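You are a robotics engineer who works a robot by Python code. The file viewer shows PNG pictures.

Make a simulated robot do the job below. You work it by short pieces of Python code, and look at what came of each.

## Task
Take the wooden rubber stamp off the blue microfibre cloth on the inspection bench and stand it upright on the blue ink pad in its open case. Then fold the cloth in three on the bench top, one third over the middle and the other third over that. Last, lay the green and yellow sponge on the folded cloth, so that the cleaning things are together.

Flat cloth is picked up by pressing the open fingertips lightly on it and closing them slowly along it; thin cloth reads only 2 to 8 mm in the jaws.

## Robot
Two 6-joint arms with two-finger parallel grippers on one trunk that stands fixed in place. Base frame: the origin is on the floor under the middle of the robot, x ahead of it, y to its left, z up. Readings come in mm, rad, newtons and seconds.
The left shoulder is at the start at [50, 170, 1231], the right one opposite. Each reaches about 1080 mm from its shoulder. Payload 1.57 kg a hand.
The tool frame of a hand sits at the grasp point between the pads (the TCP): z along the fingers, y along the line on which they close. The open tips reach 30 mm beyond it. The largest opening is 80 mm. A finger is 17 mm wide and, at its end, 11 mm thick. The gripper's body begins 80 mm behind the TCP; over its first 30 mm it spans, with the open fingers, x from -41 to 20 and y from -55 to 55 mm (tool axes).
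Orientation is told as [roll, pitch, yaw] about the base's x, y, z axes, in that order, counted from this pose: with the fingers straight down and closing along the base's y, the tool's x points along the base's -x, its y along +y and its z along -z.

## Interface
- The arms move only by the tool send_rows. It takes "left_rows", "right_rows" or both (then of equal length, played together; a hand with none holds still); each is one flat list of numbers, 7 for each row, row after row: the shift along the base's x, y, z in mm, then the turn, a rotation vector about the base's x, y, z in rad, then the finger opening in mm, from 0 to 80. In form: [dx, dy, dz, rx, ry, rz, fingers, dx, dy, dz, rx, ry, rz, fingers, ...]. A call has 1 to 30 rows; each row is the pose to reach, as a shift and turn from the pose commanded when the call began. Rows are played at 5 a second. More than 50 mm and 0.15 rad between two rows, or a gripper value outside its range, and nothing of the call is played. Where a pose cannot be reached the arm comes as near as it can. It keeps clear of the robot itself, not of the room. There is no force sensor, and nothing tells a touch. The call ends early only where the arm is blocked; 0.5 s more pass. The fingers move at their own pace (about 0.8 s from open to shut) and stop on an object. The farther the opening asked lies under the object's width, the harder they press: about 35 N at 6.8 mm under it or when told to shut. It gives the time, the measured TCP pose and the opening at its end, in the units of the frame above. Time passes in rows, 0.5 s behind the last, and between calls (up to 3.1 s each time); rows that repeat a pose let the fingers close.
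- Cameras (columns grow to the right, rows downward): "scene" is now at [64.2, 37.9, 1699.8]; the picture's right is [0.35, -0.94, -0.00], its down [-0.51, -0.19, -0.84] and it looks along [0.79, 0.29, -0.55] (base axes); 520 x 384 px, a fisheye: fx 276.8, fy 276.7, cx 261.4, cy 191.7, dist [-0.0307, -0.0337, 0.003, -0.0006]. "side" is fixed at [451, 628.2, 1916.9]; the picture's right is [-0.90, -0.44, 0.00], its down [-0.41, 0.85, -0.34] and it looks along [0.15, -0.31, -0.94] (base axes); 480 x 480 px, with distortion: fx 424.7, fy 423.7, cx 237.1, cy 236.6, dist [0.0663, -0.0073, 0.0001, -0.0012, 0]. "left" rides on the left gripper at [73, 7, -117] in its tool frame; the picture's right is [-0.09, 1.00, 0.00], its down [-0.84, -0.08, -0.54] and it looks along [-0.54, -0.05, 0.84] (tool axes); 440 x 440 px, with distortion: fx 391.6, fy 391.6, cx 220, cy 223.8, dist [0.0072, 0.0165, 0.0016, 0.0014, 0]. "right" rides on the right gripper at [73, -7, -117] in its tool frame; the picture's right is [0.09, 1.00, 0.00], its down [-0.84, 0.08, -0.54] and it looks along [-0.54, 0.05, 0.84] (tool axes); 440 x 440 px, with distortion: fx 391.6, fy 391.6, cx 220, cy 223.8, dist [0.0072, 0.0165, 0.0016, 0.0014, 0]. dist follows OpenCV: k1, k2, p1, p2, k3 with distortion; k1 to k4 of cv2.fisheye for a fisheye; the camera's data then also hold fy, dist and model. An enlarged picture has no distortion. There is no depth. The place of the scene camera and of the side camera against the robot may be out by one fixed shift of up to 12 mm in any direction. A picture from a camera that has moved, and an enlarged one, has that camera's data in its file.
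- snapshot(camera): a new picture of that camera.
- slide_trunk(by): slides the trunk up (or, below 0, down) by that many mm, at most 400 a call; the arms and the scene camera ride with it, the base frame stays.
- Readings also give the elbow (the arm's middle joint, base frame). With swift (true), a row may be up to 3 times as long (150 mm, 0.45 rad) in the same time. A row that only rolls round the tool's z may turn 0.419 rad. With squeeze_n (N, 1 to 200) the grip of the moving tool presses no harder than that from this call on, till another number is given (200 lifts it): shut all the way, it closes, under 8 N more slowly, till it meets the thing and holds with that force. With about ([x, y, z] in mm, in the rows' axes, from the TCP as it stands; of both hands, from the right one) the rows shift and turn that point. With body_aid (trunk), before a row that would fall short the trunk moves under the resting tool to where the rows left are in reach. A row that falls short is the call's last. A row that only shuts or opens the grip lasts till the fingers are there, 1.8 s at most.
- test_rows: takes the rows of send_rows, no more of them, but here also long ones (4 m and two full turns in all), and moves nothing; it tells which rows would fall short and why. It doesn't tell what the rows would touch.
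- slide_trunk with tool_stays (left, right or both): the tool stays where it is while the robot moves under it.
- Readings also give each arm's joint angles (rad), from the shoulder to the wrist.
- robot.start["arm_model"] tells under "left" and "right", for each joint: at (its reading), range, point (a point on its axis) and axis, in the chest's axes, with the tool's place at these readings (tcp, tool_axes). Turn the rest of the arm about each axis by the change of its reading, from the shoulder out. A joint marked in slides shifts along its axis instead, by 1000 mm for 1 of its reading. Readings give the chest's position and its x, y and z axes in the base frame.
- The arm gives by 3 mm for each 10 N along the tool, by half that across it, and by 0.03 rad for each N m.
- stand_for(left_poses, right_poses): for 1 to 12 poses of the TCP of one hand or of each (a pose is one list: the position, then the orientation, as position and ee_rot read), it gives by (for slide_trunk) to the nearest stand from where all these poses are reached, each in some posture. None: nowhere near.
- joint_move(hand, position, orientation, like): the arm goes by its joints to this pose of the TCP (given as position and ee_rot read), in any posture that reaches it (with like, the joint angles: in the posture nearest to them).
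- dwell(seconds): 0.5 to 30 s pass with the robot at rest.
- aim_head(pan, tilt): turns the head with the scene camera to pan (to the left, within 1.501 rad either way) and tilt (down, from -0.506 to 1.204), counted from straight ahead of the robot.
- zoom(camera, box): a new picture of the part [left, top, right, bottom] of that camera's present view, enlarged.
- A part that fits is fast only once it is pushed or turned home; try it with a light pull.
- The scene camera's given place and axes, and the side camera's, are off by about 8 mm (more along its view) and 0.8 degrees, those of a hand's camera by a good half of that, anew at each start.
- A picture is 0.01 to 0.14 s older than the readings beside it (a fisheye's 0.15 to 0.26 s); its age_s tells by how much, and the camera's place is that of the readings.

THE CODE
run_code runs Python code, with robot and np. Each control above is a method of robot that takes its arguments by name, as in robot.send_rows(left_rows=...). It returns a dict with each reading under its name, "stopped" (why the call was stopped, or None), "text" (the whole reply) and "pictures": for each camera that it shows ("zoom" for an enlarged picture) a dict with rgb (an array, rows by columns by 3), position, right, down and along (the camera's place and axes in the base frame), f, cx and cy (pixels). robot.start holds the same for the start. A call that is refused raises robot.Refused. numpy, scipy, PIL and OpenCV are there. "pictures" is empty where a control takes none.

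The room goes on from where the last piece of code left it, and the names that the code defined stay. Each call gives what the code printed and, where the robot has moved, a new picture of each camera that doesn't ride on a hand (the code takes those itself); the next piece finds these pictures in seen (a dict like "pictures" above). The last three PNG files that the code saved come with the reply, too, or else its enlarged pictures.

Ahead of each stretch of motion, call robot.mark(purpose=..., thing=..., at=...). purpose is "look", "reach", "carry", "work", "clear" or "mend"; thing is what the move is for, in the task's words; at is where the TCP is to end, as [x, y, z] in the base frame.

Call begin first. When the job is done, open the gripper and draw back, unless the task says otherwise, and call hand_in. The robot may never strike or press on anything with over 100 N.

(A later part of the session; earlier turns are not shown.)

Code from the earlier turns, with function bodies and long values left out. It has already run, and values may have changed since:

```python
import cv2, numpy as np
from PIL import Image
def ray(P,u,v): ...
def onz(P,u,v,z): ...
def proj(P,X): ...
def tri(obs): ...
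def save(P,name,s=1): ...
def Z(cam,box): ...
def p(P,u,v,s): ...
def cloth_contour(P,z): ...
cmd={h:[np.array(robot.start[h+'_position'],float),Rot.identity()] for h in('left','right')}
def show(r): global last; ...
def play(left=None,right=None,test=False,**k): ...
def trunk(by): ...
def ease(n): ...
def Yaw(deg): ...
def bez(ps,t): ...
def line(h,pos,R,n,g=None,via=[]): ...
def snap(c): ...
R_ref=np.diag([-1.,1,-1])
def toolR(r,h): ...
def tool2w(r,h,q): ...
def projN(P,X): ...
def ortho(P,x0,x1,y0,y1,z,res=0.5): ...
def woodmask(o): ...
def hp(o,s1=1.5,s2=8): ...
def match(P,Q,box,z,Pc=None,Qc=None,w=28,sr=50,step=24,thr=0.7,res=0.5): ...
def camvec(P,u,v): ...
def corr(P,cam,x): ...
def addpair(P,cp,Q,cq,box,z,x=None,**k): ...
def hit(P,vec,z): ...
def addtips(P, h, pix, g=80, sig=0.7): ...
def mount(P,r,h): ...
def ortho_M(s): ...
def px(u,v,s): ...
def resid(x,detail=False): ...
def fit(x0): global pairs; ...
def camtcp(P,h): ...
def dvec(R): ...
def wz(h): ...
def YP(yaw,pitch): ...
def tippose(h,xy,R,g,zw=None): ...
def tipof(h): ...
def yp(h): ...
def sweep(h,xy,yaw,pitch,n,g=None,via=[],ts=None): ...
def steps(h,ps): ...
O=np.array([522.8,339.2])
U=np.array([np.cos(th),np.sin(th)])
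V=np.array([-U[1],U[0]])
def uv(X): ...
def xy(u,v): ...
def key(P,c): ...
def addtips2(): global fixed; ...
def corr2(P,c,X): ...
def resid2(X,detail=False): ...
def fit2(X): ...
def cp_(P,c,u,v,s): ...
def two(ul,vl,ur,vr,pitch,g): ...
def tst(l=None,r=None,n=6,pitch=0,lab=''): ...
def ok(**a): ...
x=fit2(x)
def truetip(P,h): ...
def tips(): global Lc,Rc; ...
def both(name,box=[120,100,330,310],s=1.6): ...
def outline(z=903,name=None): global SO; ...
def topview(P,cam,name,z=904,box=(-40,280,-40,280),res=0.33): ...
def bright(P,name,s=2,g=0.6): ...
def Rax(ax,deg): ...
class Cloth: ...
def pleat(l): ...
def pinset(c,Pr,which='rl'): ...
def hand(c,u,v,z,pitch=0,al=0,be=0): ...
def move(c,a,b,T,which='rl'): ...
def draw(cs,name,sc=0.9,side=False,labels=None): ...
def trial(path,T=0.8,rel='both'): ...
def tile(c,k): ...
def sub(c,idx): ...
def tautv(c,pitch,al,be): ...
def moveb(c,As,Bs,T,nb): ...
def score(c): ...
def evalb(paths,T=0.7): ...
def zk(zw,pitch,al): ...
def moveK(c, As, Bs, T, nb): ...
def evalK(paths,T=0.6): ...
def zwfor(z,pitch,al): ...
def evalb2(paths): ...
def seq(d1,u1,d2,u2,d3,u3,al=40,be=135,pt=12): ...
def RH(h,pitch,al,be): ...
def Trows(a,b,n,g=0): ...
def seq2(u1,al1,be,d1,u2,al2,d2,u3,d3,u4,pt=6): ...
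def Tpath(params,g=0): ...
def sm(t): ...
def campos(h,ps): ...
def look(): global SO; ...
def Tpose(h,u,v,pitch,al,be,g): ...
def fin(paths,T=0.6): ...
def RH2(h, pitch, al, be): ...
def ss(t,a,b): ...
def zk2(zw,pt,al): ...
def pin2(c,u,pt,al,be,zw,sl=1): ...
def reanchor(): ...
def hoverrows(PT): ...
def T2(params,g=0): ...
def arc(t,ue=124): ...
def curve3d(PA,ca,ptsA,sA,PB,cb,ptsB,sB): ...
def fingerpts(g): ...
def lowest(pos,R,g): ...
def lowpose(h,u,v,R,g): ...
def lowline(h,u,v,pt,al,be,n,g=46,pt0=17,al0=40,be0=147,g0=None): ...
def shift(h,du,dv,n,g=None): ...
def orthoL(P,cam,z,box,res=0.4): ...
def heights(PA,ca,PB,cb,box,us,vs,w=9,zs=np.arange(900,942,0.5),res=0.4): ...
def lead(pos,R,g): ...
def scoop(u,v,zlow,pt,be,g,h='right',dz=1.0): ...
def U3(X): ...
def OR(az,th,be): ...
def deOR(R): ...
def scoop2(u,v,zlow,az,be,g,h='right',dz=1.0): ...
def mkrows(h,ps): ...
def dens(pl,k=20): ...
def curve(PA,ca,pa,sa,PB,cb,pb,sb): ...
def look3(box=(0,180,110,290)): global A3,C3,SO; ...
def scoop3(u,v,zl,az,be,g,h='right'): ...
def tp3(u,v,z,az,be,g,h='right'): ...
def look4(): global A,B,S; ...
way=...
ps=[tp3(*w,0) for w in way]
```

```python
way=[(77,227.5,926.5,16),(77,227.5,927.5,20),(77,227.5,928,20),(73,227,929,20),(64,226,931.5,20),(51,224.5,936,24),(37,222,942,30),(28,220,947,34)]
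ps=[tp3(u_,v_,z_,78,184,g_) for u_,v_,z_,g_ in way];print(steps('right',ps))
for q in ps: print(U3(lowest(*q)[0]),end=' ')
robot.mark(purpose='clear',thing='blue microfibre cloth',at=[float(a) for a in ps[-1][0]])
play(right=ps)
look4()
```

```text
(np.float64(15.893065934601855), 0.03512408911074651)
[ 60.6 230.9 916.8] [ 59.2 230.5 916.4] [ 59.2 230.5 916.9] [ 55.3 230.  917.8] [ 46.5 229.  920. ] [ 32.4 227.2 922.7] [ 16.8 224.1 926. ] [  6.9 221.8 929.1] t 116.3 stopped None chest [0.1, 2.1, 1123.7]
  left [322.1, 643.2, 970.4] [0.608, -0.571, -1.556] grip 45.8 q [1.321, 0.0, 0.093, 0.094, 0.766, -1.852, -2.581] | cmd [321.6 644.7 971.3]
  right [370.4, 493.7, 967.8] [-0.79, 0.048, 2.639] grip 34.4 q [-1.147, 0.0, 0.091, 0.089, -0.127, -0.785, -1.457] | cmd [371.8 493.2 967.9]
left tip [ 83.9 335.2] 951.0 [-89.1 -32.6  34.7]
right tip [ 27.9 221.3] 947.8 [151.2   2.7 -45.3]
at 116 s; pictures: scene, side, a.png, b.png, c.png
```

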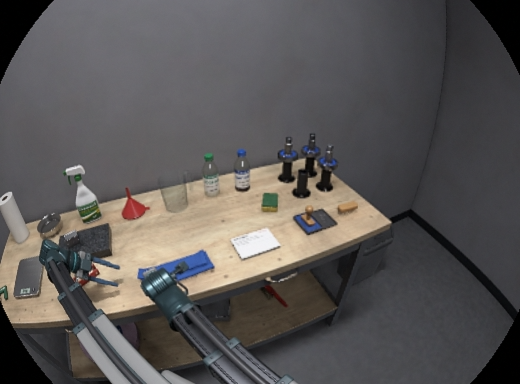

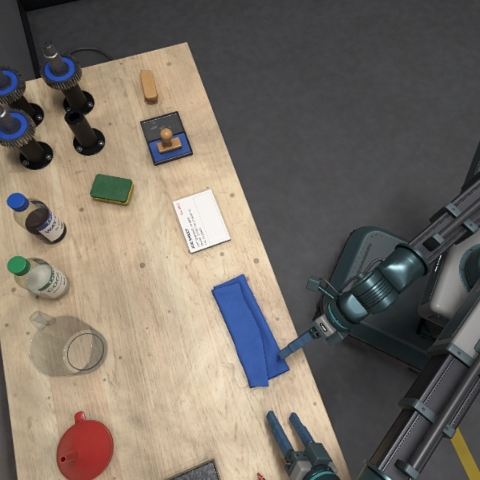

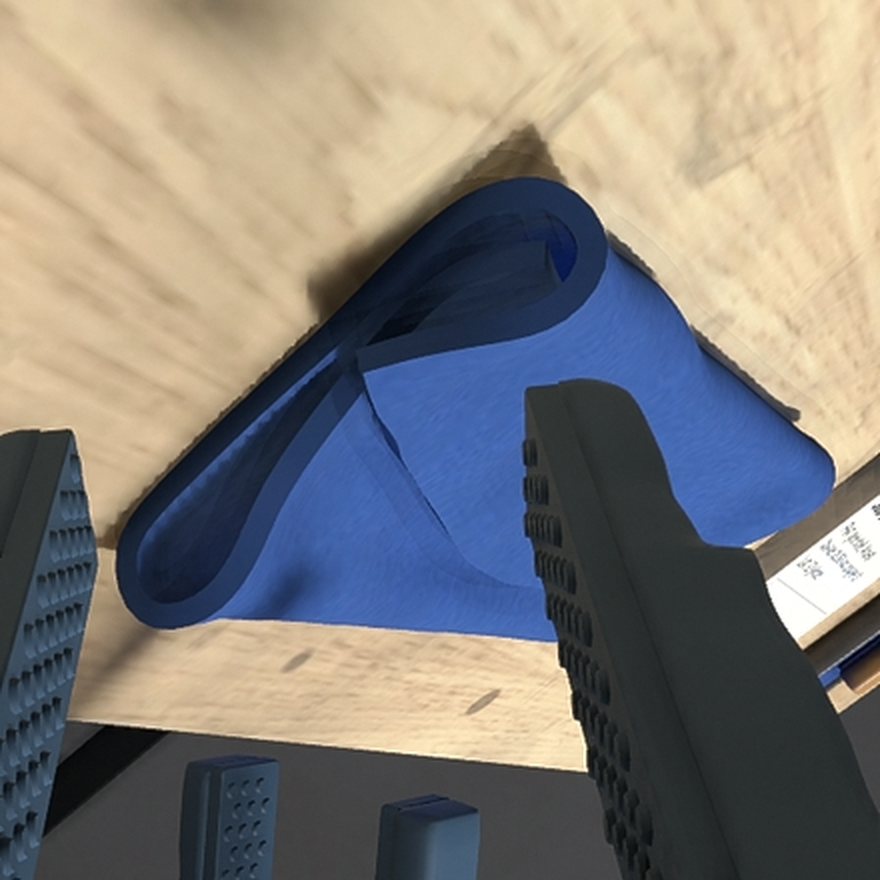

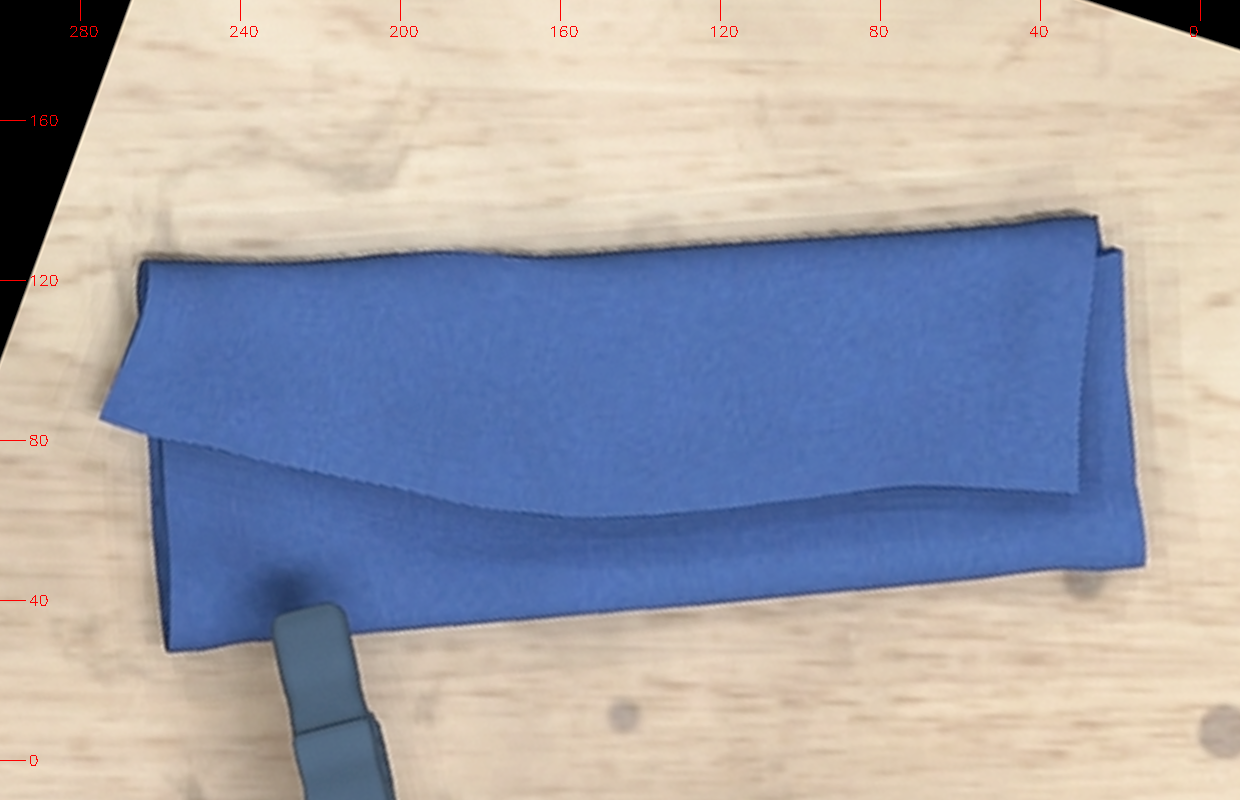

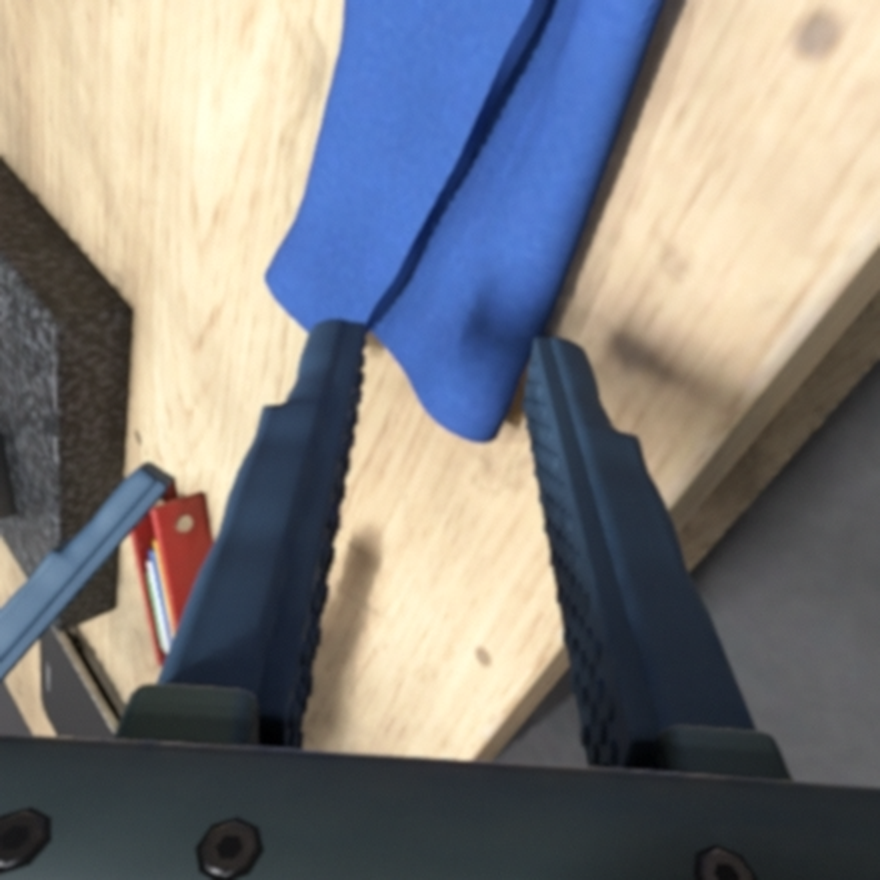

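```python
def profile(P,cam,v0,slope,name,ub=(10,150),zb=(890,950),res=0.125):
    Pc=corr2(P,cam,x)
    us=np.arange(ub[0],ub[1],res);zs=np.arange(zb[1],zb[0],-res)
    Uu,Zz=np.meshgrid(us,zs);Vv=v0+slope*(Uu-ub[0])
    XY=O+Uu[...,None]*U+Vv[...,None]*V
    q=projN(Pc,np.concatenate([XY,Zz[...,None]],-1)).astype(np.float32)
    im=cv2.remap(np.array(P['rgb']).astype(np.uint8),q[...,0],q[...,1],cv2.INTER_CUBIC)
    im=(255*(im/255.)**0.55).astype(np.uint8)
    for g in range(0,200,10):
        a=int((g-ub[0])/res);cv2.line(im,(a,0),(a,14),(255,0,0),1);cv2.putText(im,str(g),(a-10,30),0,0.45,(255,0,0),1)
    for g in range(890,960,10):
        a=int((zb[1]-g)/res);cv2.line(im,(0,a),(14,a),(255,0,0),1);cv2.putText(im,str(g),(16,a+5),0,0.45,(255,0,0),1)
    Image.fromarray(im).save(name)
B=Z('left',[170,80,320,230])
profile(B,'left',258,0.055,'a.png')
save(Z('scene',[130,235,225,300]),'b.png',2)
save(Z('side',[200,260,300,400]),'c.png',2)
```

```text
at 116 s; pictures: a.png, b.png, c.png
```

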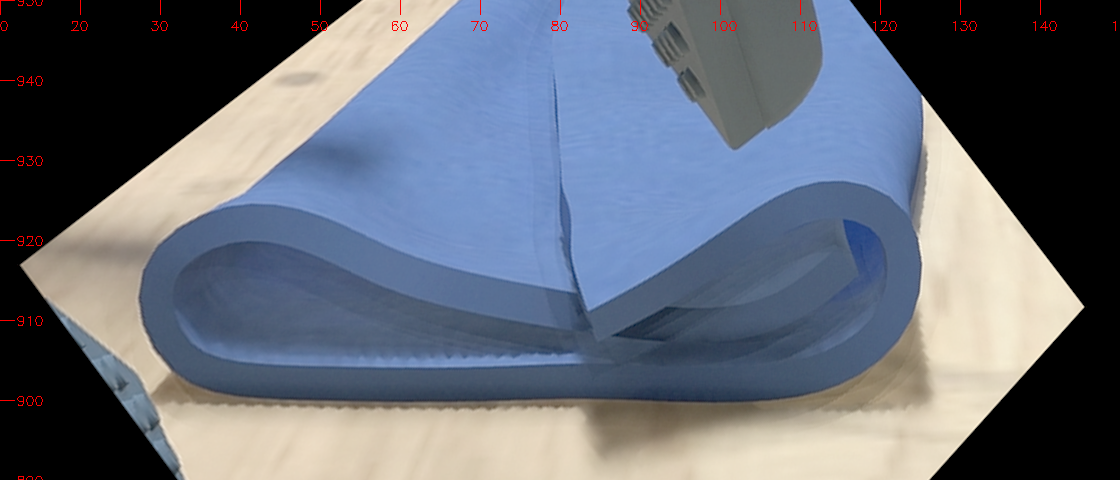

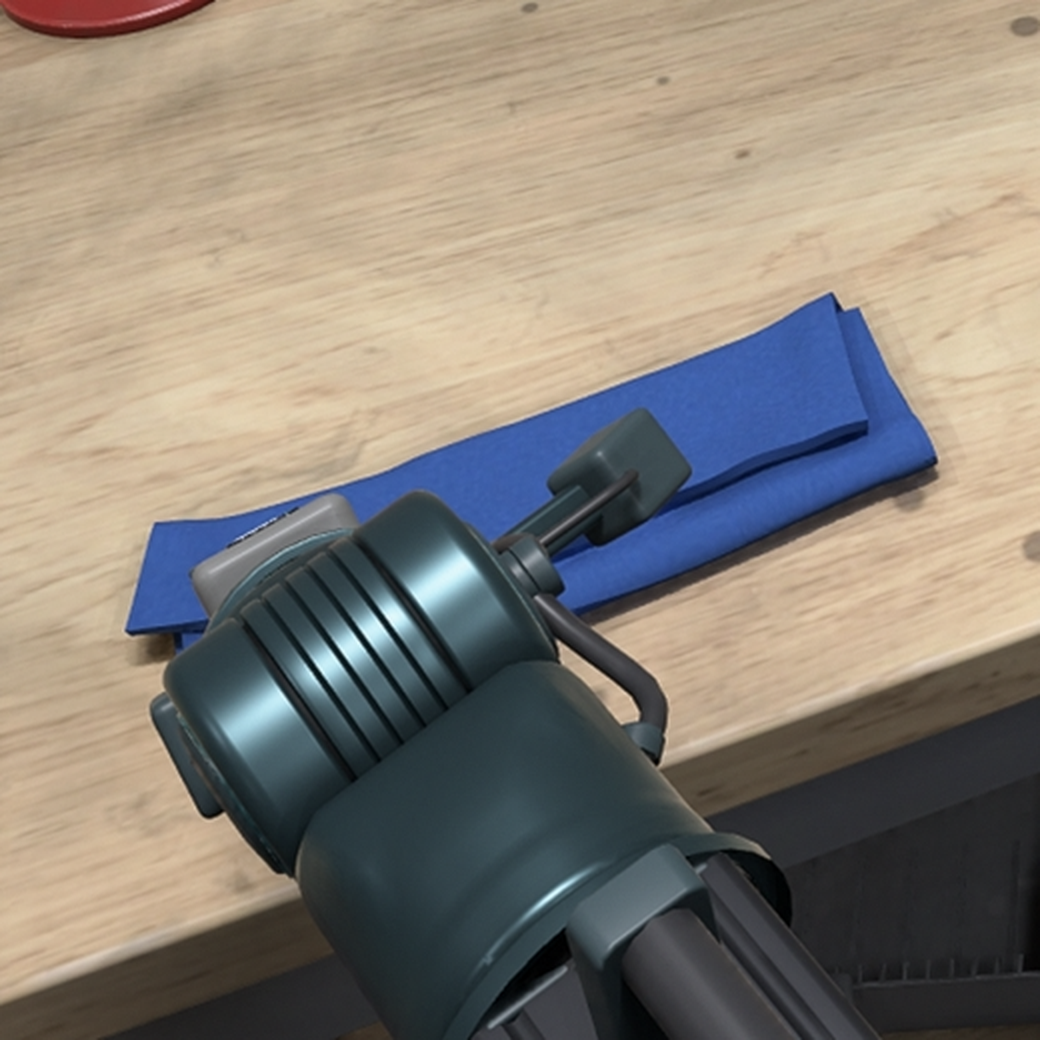

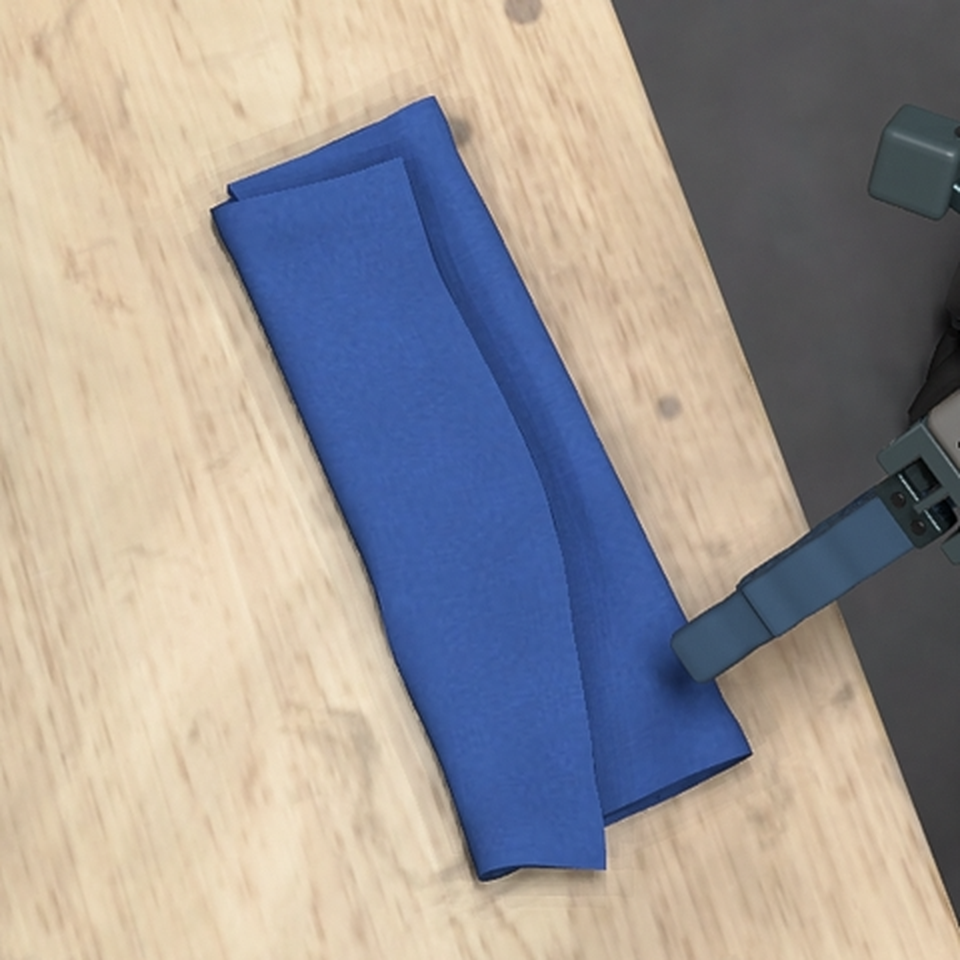

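```python
Sz=Z('side',[235,360,285,400]);save(Sz,'a.png',2);save(B,'b.png',2)
print(Sz['rgb'].shape)
print('left now',deOR(cmd['left'][1]),'right now',deOR(cmd['right'][1]),wz('left'),wz('right'))
```

```text
(480, 480, 3)
left now [173.3  46.4  48.3] right now [  78.    45.7 -176. ] 1123.0 1121.5
at 116 s; pictures: a.png, b.png
```

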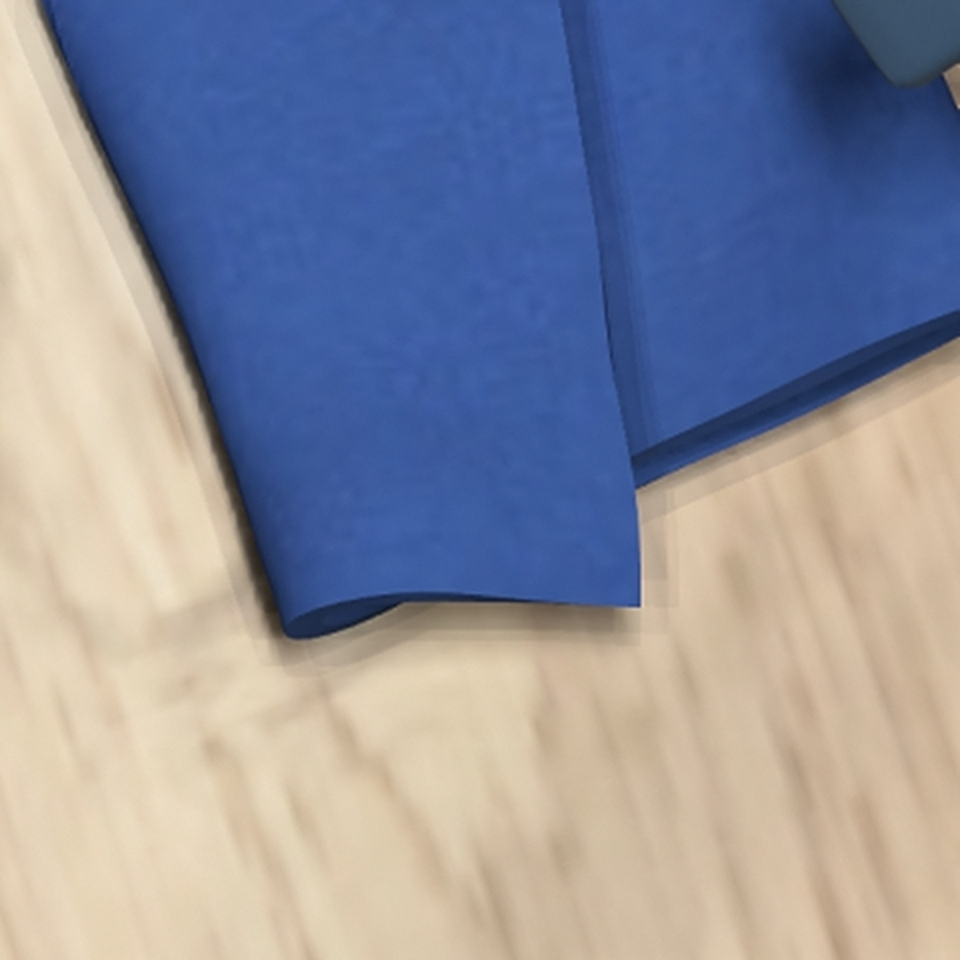

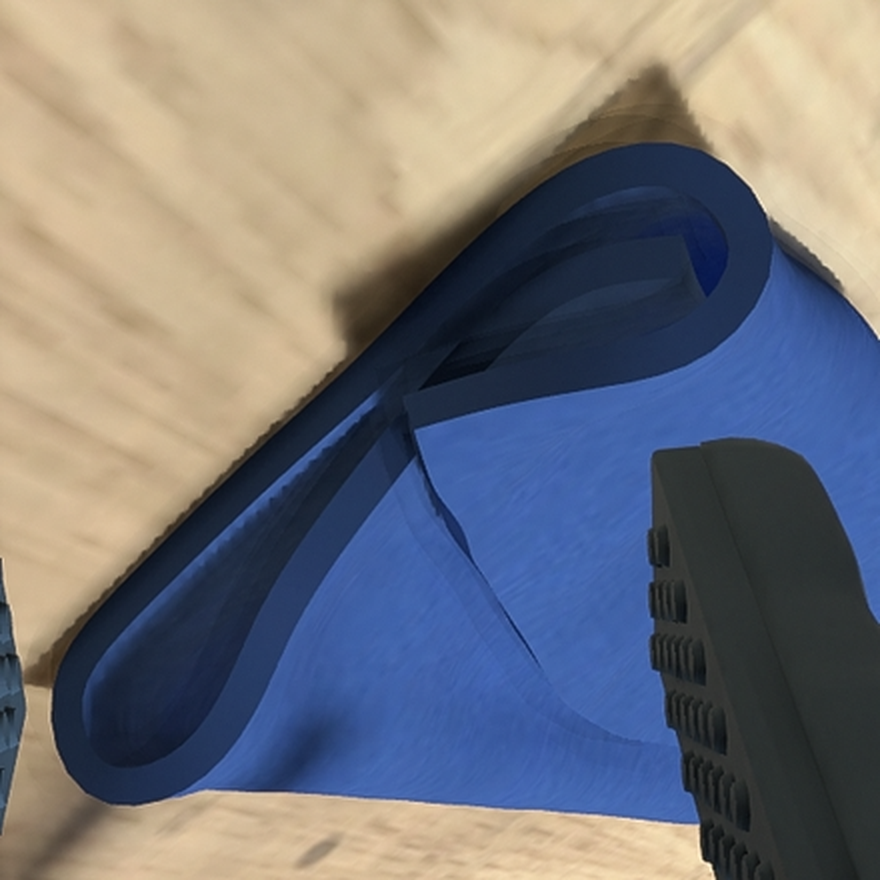

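```python
X,e=tri([cp_(B,'left',415,429,2),cp_(Sz,'side',640,606,2)]);print('corner top',U3(X),e)
print('top edge');curve(B,'left',[(480,412),(560,398),(640,385),(700,360)],2,Sz,'side',[(640,606),(540,598),(440,592),(380,594),(330,602),(295,618)],2)
def U2b(u,v):return xy(u,v)
# right arm: retract and sweep to the right, off the bench
SHR=np.array([52,-170.]);SHL=np.array([52,170.])
def wristxy(h): return (cmd[h][0]-220*dvec(cmd[h][1]))[:2]
def wpose(h,w,R,g): return (np.r_[w,wz(h)]+220*dvec(R),R,g)
w0=wristxy('right')-SHR;az0=np.degrees(np.arctan2(w0[1],w0[0]));r0=np.linalg.norm(w0);print(az0,r0)
n=18;pr=[];pl=[]
aR=deOR(cmd['right'][1]);aR[2]%=360
aL=deOR(cmd['left'][1]);tL=uv(cmd['left'][0]+30*dvec(cmd['left'][1]))
qe=tippose('left',xy(97,300),OR(180,57,160),40);print(U3(lead(*qe)),U3(lowest(*qe)[0]))
for t_ in np.interp(np.arange(1,n+1),[0,1,2,n-2,n-1,n],[0,0.025,0.075,0.925,0.975,1]):
    a_=az0+(3-az0)*t_**1.3;r_=r0+(470-r0)*min(1,t_*2.5)
    R_=Yaw(a_-az0)*OR(aR[0],aR[1]+(35-aR[1])*t_**2,aR[2])
    pr.append(wpose('right',SHR+r_*np.array([np.cos(np.radians(a_)),np.sin(np.radians(a_))]),R_,34+(80-34)*min(1,t_*1.5) if False else 34))
    pl.append(tippose('left',xy(*(tL+(np.array([97,300])-tL)*t_)),OR(aL[0]+(180-aL[0])*t_,aL[1]+(57-aL[1])*min(1,1.5*t_),aL[2]+(160-aL[2])*t_),46))
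print(steps('right',pr),steps('left',pl))
for q,l in list(zip(pr,pl))[::2]+[(pr[-1],pl[-1])]:
    M=l[1].as_matrix()@R_ref
    print('R low',U3(lowest(*q)[0]),'L low',U3(lowest(*l)[0]),'L cam',U3(l[0]+M@np.array([73,7,-117])))
t=play(left=pl,right=pr,test=True)
```

```text
corner top [ 86.  275.4 917.6] [0.1904242878605812, 0.190424287860634]
top edge
(480, 412) [ 91.6 272.9 919.8] 0.04
(560, 398) [ 98.4 270.  923.1] 0.05
(640, 385) [105.1 267.1 926.6] 0.02
(700, 360) [111.  264.9 927.9] 0.02
65.87002321640745 579.7823704820122
[103.8 310.2 971.1] [ 99.6 318.3 962.4]
(np.float64(50.231074303963744), 0.08619463304617649) (np.float64(3.687631011247637), 0.11573220083025494)
R low [  2.5 213.2 929. ] L low [ 62.3 351.4 933.8] L cam [ 119.3  482.1 1014.3]
R low [-13.1 154.1 928.5] L low [ 62.5 341.2 942.5] L cam [ 109.5  484.7 1008.2]
R low [-34.   76.1 927.1] L low [ 60.5 332.7 952.9] L cam [  97.   485.1 1003.8]
R low [-64.4  -6.  924.9] L low [117.6 328.9 964. ] L cam [  83.7  482.8 1002.3]
R low [-79.1 -89.3 921.8] L low [116.3 327.7 965.2] L cam [  70.2  478.3 1004.1]
R low [-101.7 -175.7  918.1] L low [116.6 328.3 966.9] L cam [  57.4  471.8 1009.4]
R low [-139.4 -261.4  913.7] L low [112.4 326.2 964.9] L cam [  46.2  463.3 1017. ]
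R low [-193.  -342.7  908.8] L low [107.2 323.6 961.8] L cam [  37.3  453.1 1026.8]
R low [-255.1 -409.3  904. ] L low [101.8 320.6 960.2] L cam [  31.7  442.9 1037.8]
R low [-270.8 -423.1  902.9] L low [100.6 319.8 960. ] L cam [  30.8  440.5 1040.4]
TEST every row is in reach
at 116 s; pictures: scene, side
```

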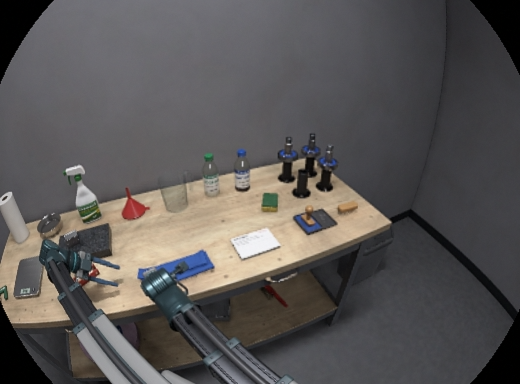

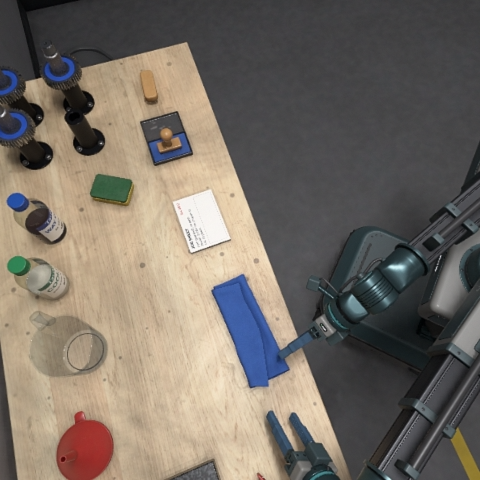

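```python
n=20;pr=[];pl=[]
qe=tippose('left',xy(97,300),OR(192,54,160),46);qe[0][:2]+=xy(100,297)-lead(*qe)[:2];te=uv(qe[0]+30*dvec(qe[1]));print(U3(lead(*qe)),U3(lowest(*qe)[0]),te)
for t_ in np.interp(np.arange(1,n+1),[0,1,2,n-2,n-1,n],[0,0.022,0.066,0.934,0.978,1]):
    a_=az0+(3-az0)*t_**1.3;r_=r0+(470-r0)*min(1,t_*3.0)
    R_=Yaw(a_-az0)*OR(aR[0],aR[1]+(35-aR[1])*t_**2,aR[2])
    pr.append(wpose('right',SHR+r_*np.array([np.cos(np.radians(a_)),np.sin(np.radians(a_))]),R_,34+(80-34)*np.clip((t_-0.45)*2.2,0,1)))
    pl.append(tippose('left',xy(*(tL+(te-tL)*t_)),OR(aL[0]+(192-aL[0])*t_,aL[1]+(54-aL[1])*min(1,1.5*t_),aL[2]+(160-aL[2])*t_),46))
print(steps('right',pr),steps('left',pl),[round(q[2]) for q in pr])
print([U3(lowest(*q)[0]).round().tolist() for q in pr[::2]])
t=play(left=pl,right=pr,test=True)
```

```text
[100.  297.  958.6] [ 97.6 306.2 950.3] [ 89.7 286.2]
(np.float64(45.01454939549754), 0.0773740911935967) (np.float64(3.224782350199417), 0.09690968182151143) [34, 34, 34, 34, 34, 34, 34, 34, 34, 39, 45, 50, 56, 61, 67, 72, 77, 80, 80, 80]
[[2.0, 214.0, 929.0], [-17.0, 162.0, 929.0], [-41.0, 93.0, 928.0], [-70.0, 21.0, 926.0], [-74.0, -52.0, 923.0], [-91.0, -127.0, 917.0], [-120.0, -202.0, 910.0], [-162.0, -275.0, 902.0], [-215.0, -342.0, 895.0], [-270.0, -398.0, 890.0]]
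TEST left hand would fall short: row 15, 16, 17, 18, 19, 20 (row 15: joint 5 at its end (1 is at the shoulder); short by 2.0 mm and 0.105 rad; no clear posture reaches the last pose from here; with body_aid the robot looks for a place from which the rows are in reach)
at 116 s; pictures: scene, side
```

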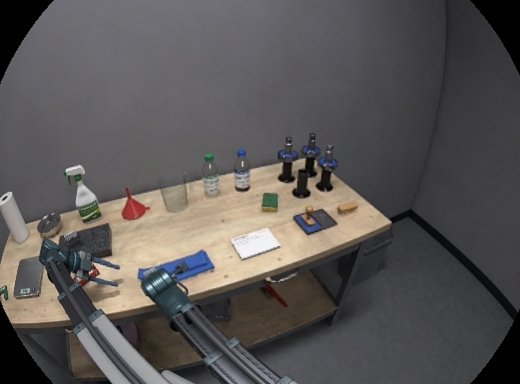

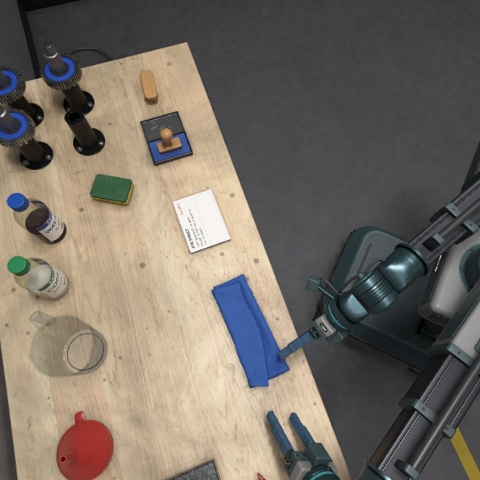

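```python
pl=[]
qe=tippose('left',xy(97,300),OR(183,52,162),46);qe[0][:2]+=xy(96,296)-lead(*qe)[:2];te=uv(qe[0]+30*dvec(qe[1]));print(U3(lead(*qe)),U3(lowest(*qe)[0]),te)
for t_ in np.interp(np.arange(1,n+1),[0,1,2,n-2,n-1,n],[0,0.022,0.066,0.934,0.978,1]):
    pl.append(tippose('left',xy(*(tL+(te-tL)*t_)),OR(aL[0]+(183-aL[0])*t_,aL[1]+(52-aL[1])*min(1,1.5*t_),aL[2]+(162-aL[2])*t_),46))
print(steps('left',pl),min(lowest(*q)[0][2] for q in pl))
t=play(left=pl,right=pr,test=True)
if 'every row' in t['text']:
    robot.mark(purpose='reach',thing='corner of the top third of the blue microfibre cloth',at=[float(a) for a in pl[-1][0]-[0,0,36]])
    play(left=pl,right=pr)
    trunk(-36)
    tips();save(Lc,'a.png',2)
    save(Z('scene',[100,235,225,310]),'b.png',2)
    S=Z('side',[190,260,350,420]);topview(S,'side','c.png',box=(-10,190,-10,340),res=0.28)
```

```text
[ 96.  296.  951.8] [ 91.8 304.9 944. ] [ 88.2 282.9]
(np.float64(3.0352077581819783), 0.10251127804859216) 933.1641646801553
TEST every row is in reach
t 120.7 stopped None chest [0.4, -0.1, 1124.4]
  left [364.0, 615.0, 987.4] [-0.879, -0.244, 0.555] grip 45.8 q [1.241, 0.0, 0.101, 0.103, 0.843, -1.95, -0.634] | cmd [363.  615.6 987.6]
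  right [647.1, -154.7, 943.2] [-0.605, 0.037, 1.554] grip 80.0 q [-0.049, 0.0, 0.037, 0.035, -0.082, -0.97, -1.489] | cmd [ 647.1 -155.5  941.3]
t 121.8 stopped None chest [0.1, 0.5, 1088.6]
  left [363.4, 615.7, 951.6] [-0.882, -0.246, 0.552] grip 45.8 q [1.243, 0.0, 0.101, 0.103, 0.845, -1.95, -0.634] | cmd [363.  615.6 951.6]
  right [646.9, -156.2, 907.9] [-0.605, 0.039, 1.552] grip 80.0 q [-0.051, 0.0, 0.037, 0.035, -0.086, -0.969, -1.487] | cmd [ 647.1 -155.5  905.3]
left tip [ 87.4 282.1] 935.0 [ 31.7 -14.1 -50.6]
right tip [-260.8 -445.1] 881.4 [ 88.9   2.3 -34.7]
at 122 s; pictures: scene, side, a.png, b.png, c.png
```

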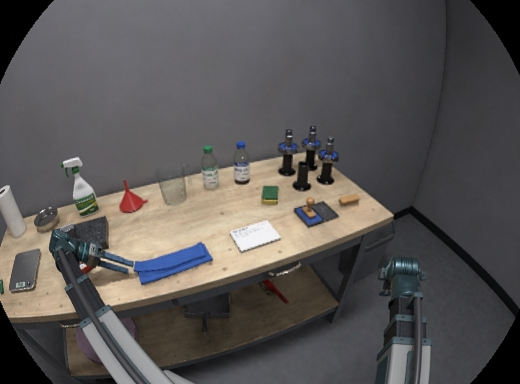

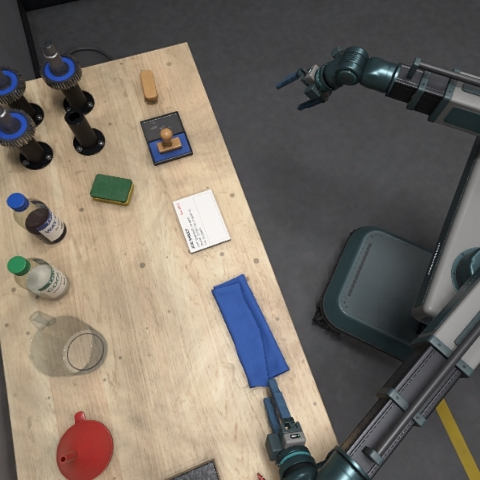

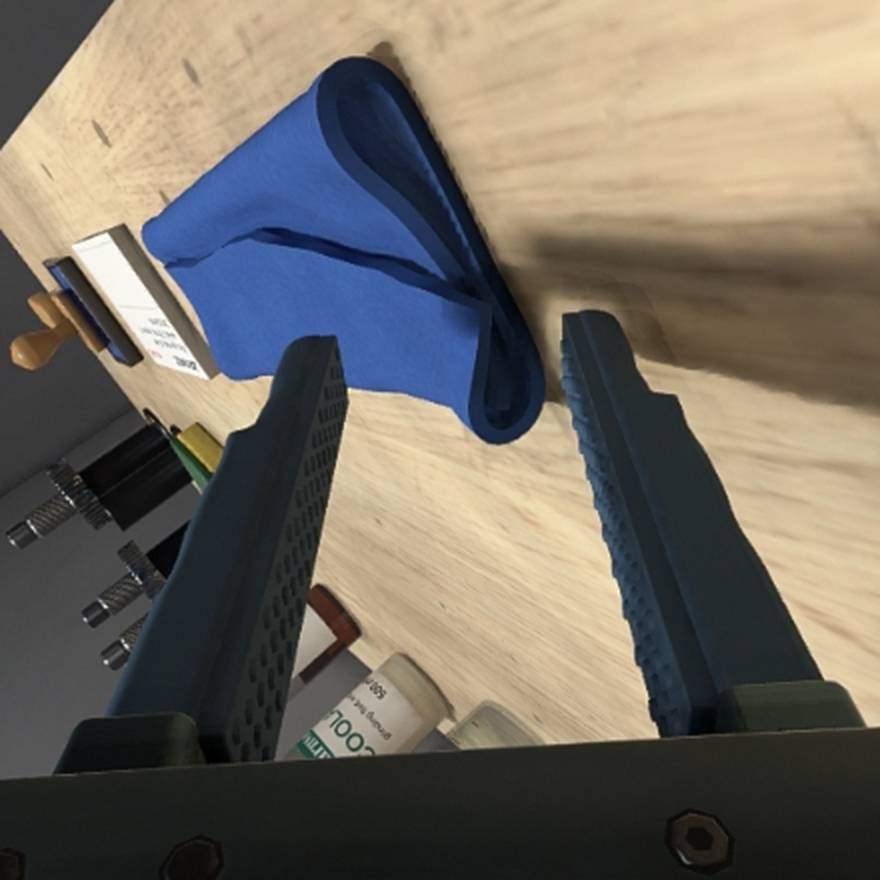

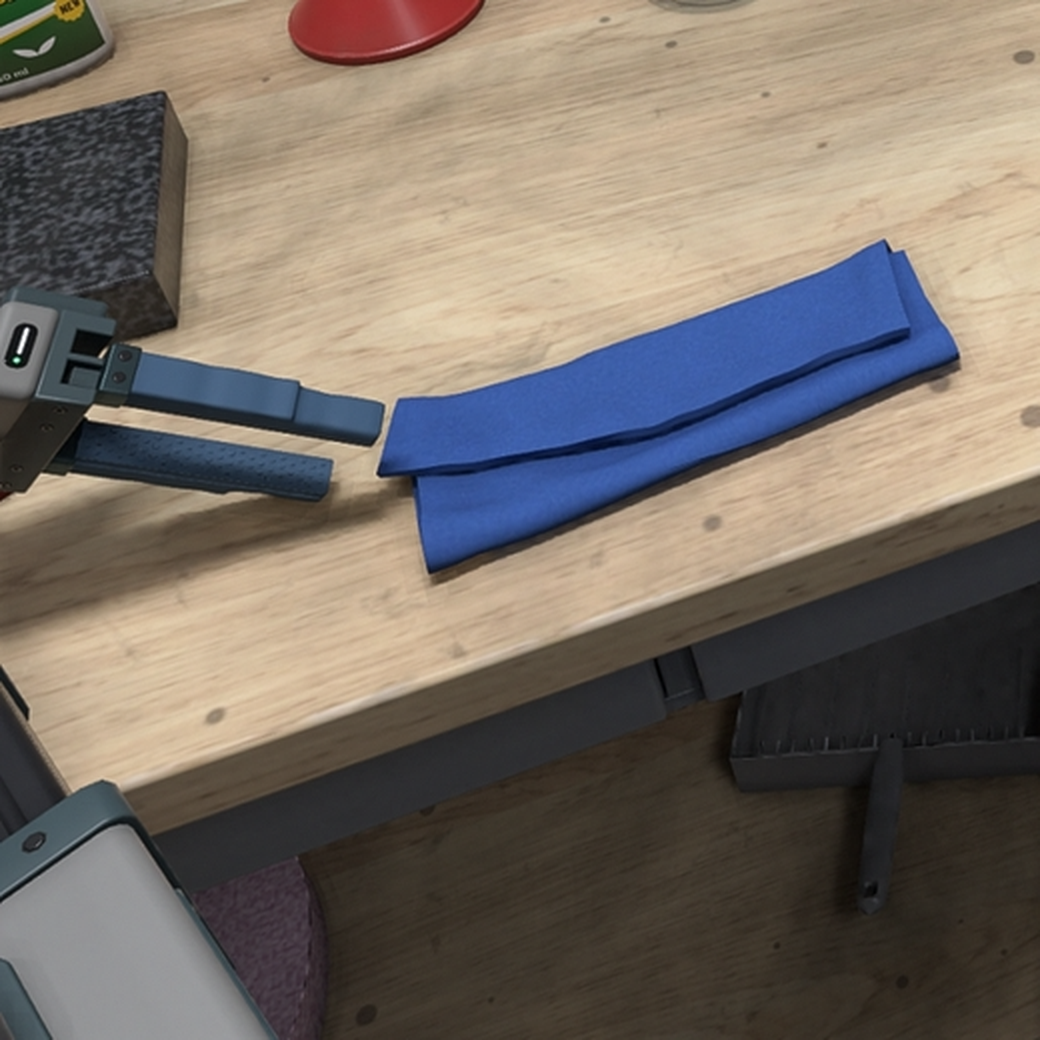

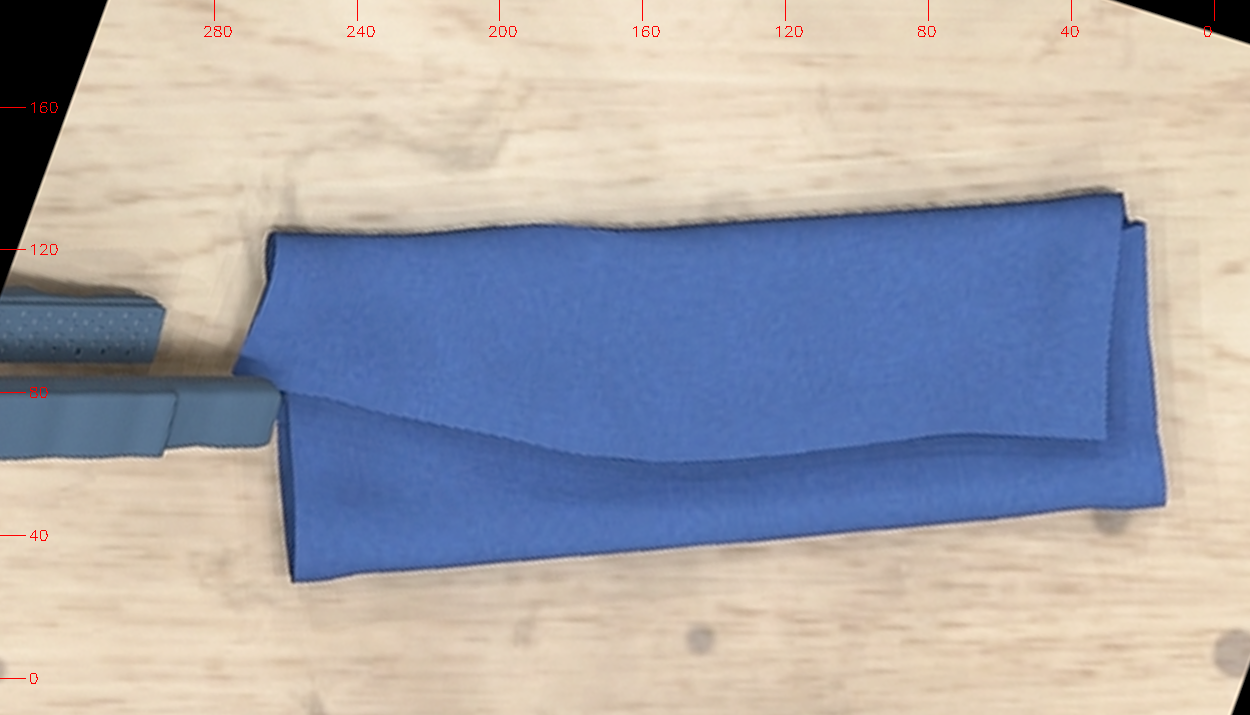

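```python
way=[(95.5,292,906.5),(95,285,904),(94,277,902.5),(93.5,270,902),(93,265.5,902),(93,264.5,902)]
ps=[]
for u_,v_,z_ in way:
    q,th=scoop2(u_,v_,z_,183,162,46,'left',0.7);ps.append(q);print(U3(lead(*q)),round(th,1),U3(lowest(*q)[0]))
def look5():
    global B,S
    tips();B=Z('left',[110,20,350,260]);save(B,'a.png',2)
    save(Z('scene',[110,245,180,300]),'b.png',2)
    S=Z('side',[190,260,350,420]);topview(S,'side','c.png',box=(-10,190,-10,340),res=0.28)
t=play(left=ps,test=True)
if 'every row' in t['text']:
    play(left=ps);look5()
```

```text
[ 95.5 292.  913.5] 51.3 [ 91.3 301.  905.8]
[ 95.  285.  910.9] 50.4 [ 90.8 294.1 903.3]
[ 94.  277.  909.3] 49.9 [ 89.8 286.2 901.8]
[ 93.5 270.  908.8] 49.8 [ 89.3 279.2 901.3]
[ 93.  265.5 908.8] 49.8 [ 88.8 274.7 901.3]
[ 93.  264.5 908.8] 49.8 [ 88.8 273.7 901.3]
TEST every row is in reach
t 123.2 stopped None chest [-1.9, 1.3, 1088.7]
  left [377.1, 598.6, 945.5] [-0.824, -0.251, 0.548] grip 43.5 q [1.197, 0.0, 0.093, 0.094, 0.806, -1.888, -0.623] | cmd [384.6 590.7 944.9]
  right [644.5, -154.9, 909.2] [-0.607, 0.039, 1.552] grip 80.0 q [-0.049, 0.0, 0.037, 0.035, -0.086, -0.969, -1.487] | cmd [ 647.1 -155.5  905.3]
left tip [ 85.6 262.1] 926.6 [ 31.3 -14.3 -47.3]
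right tip [-264.1 -442.9] 884.4 [ 88.9   2.2 -34.8]
at 123 s; pictures: scene, side, a.png, b.png, c.png
```

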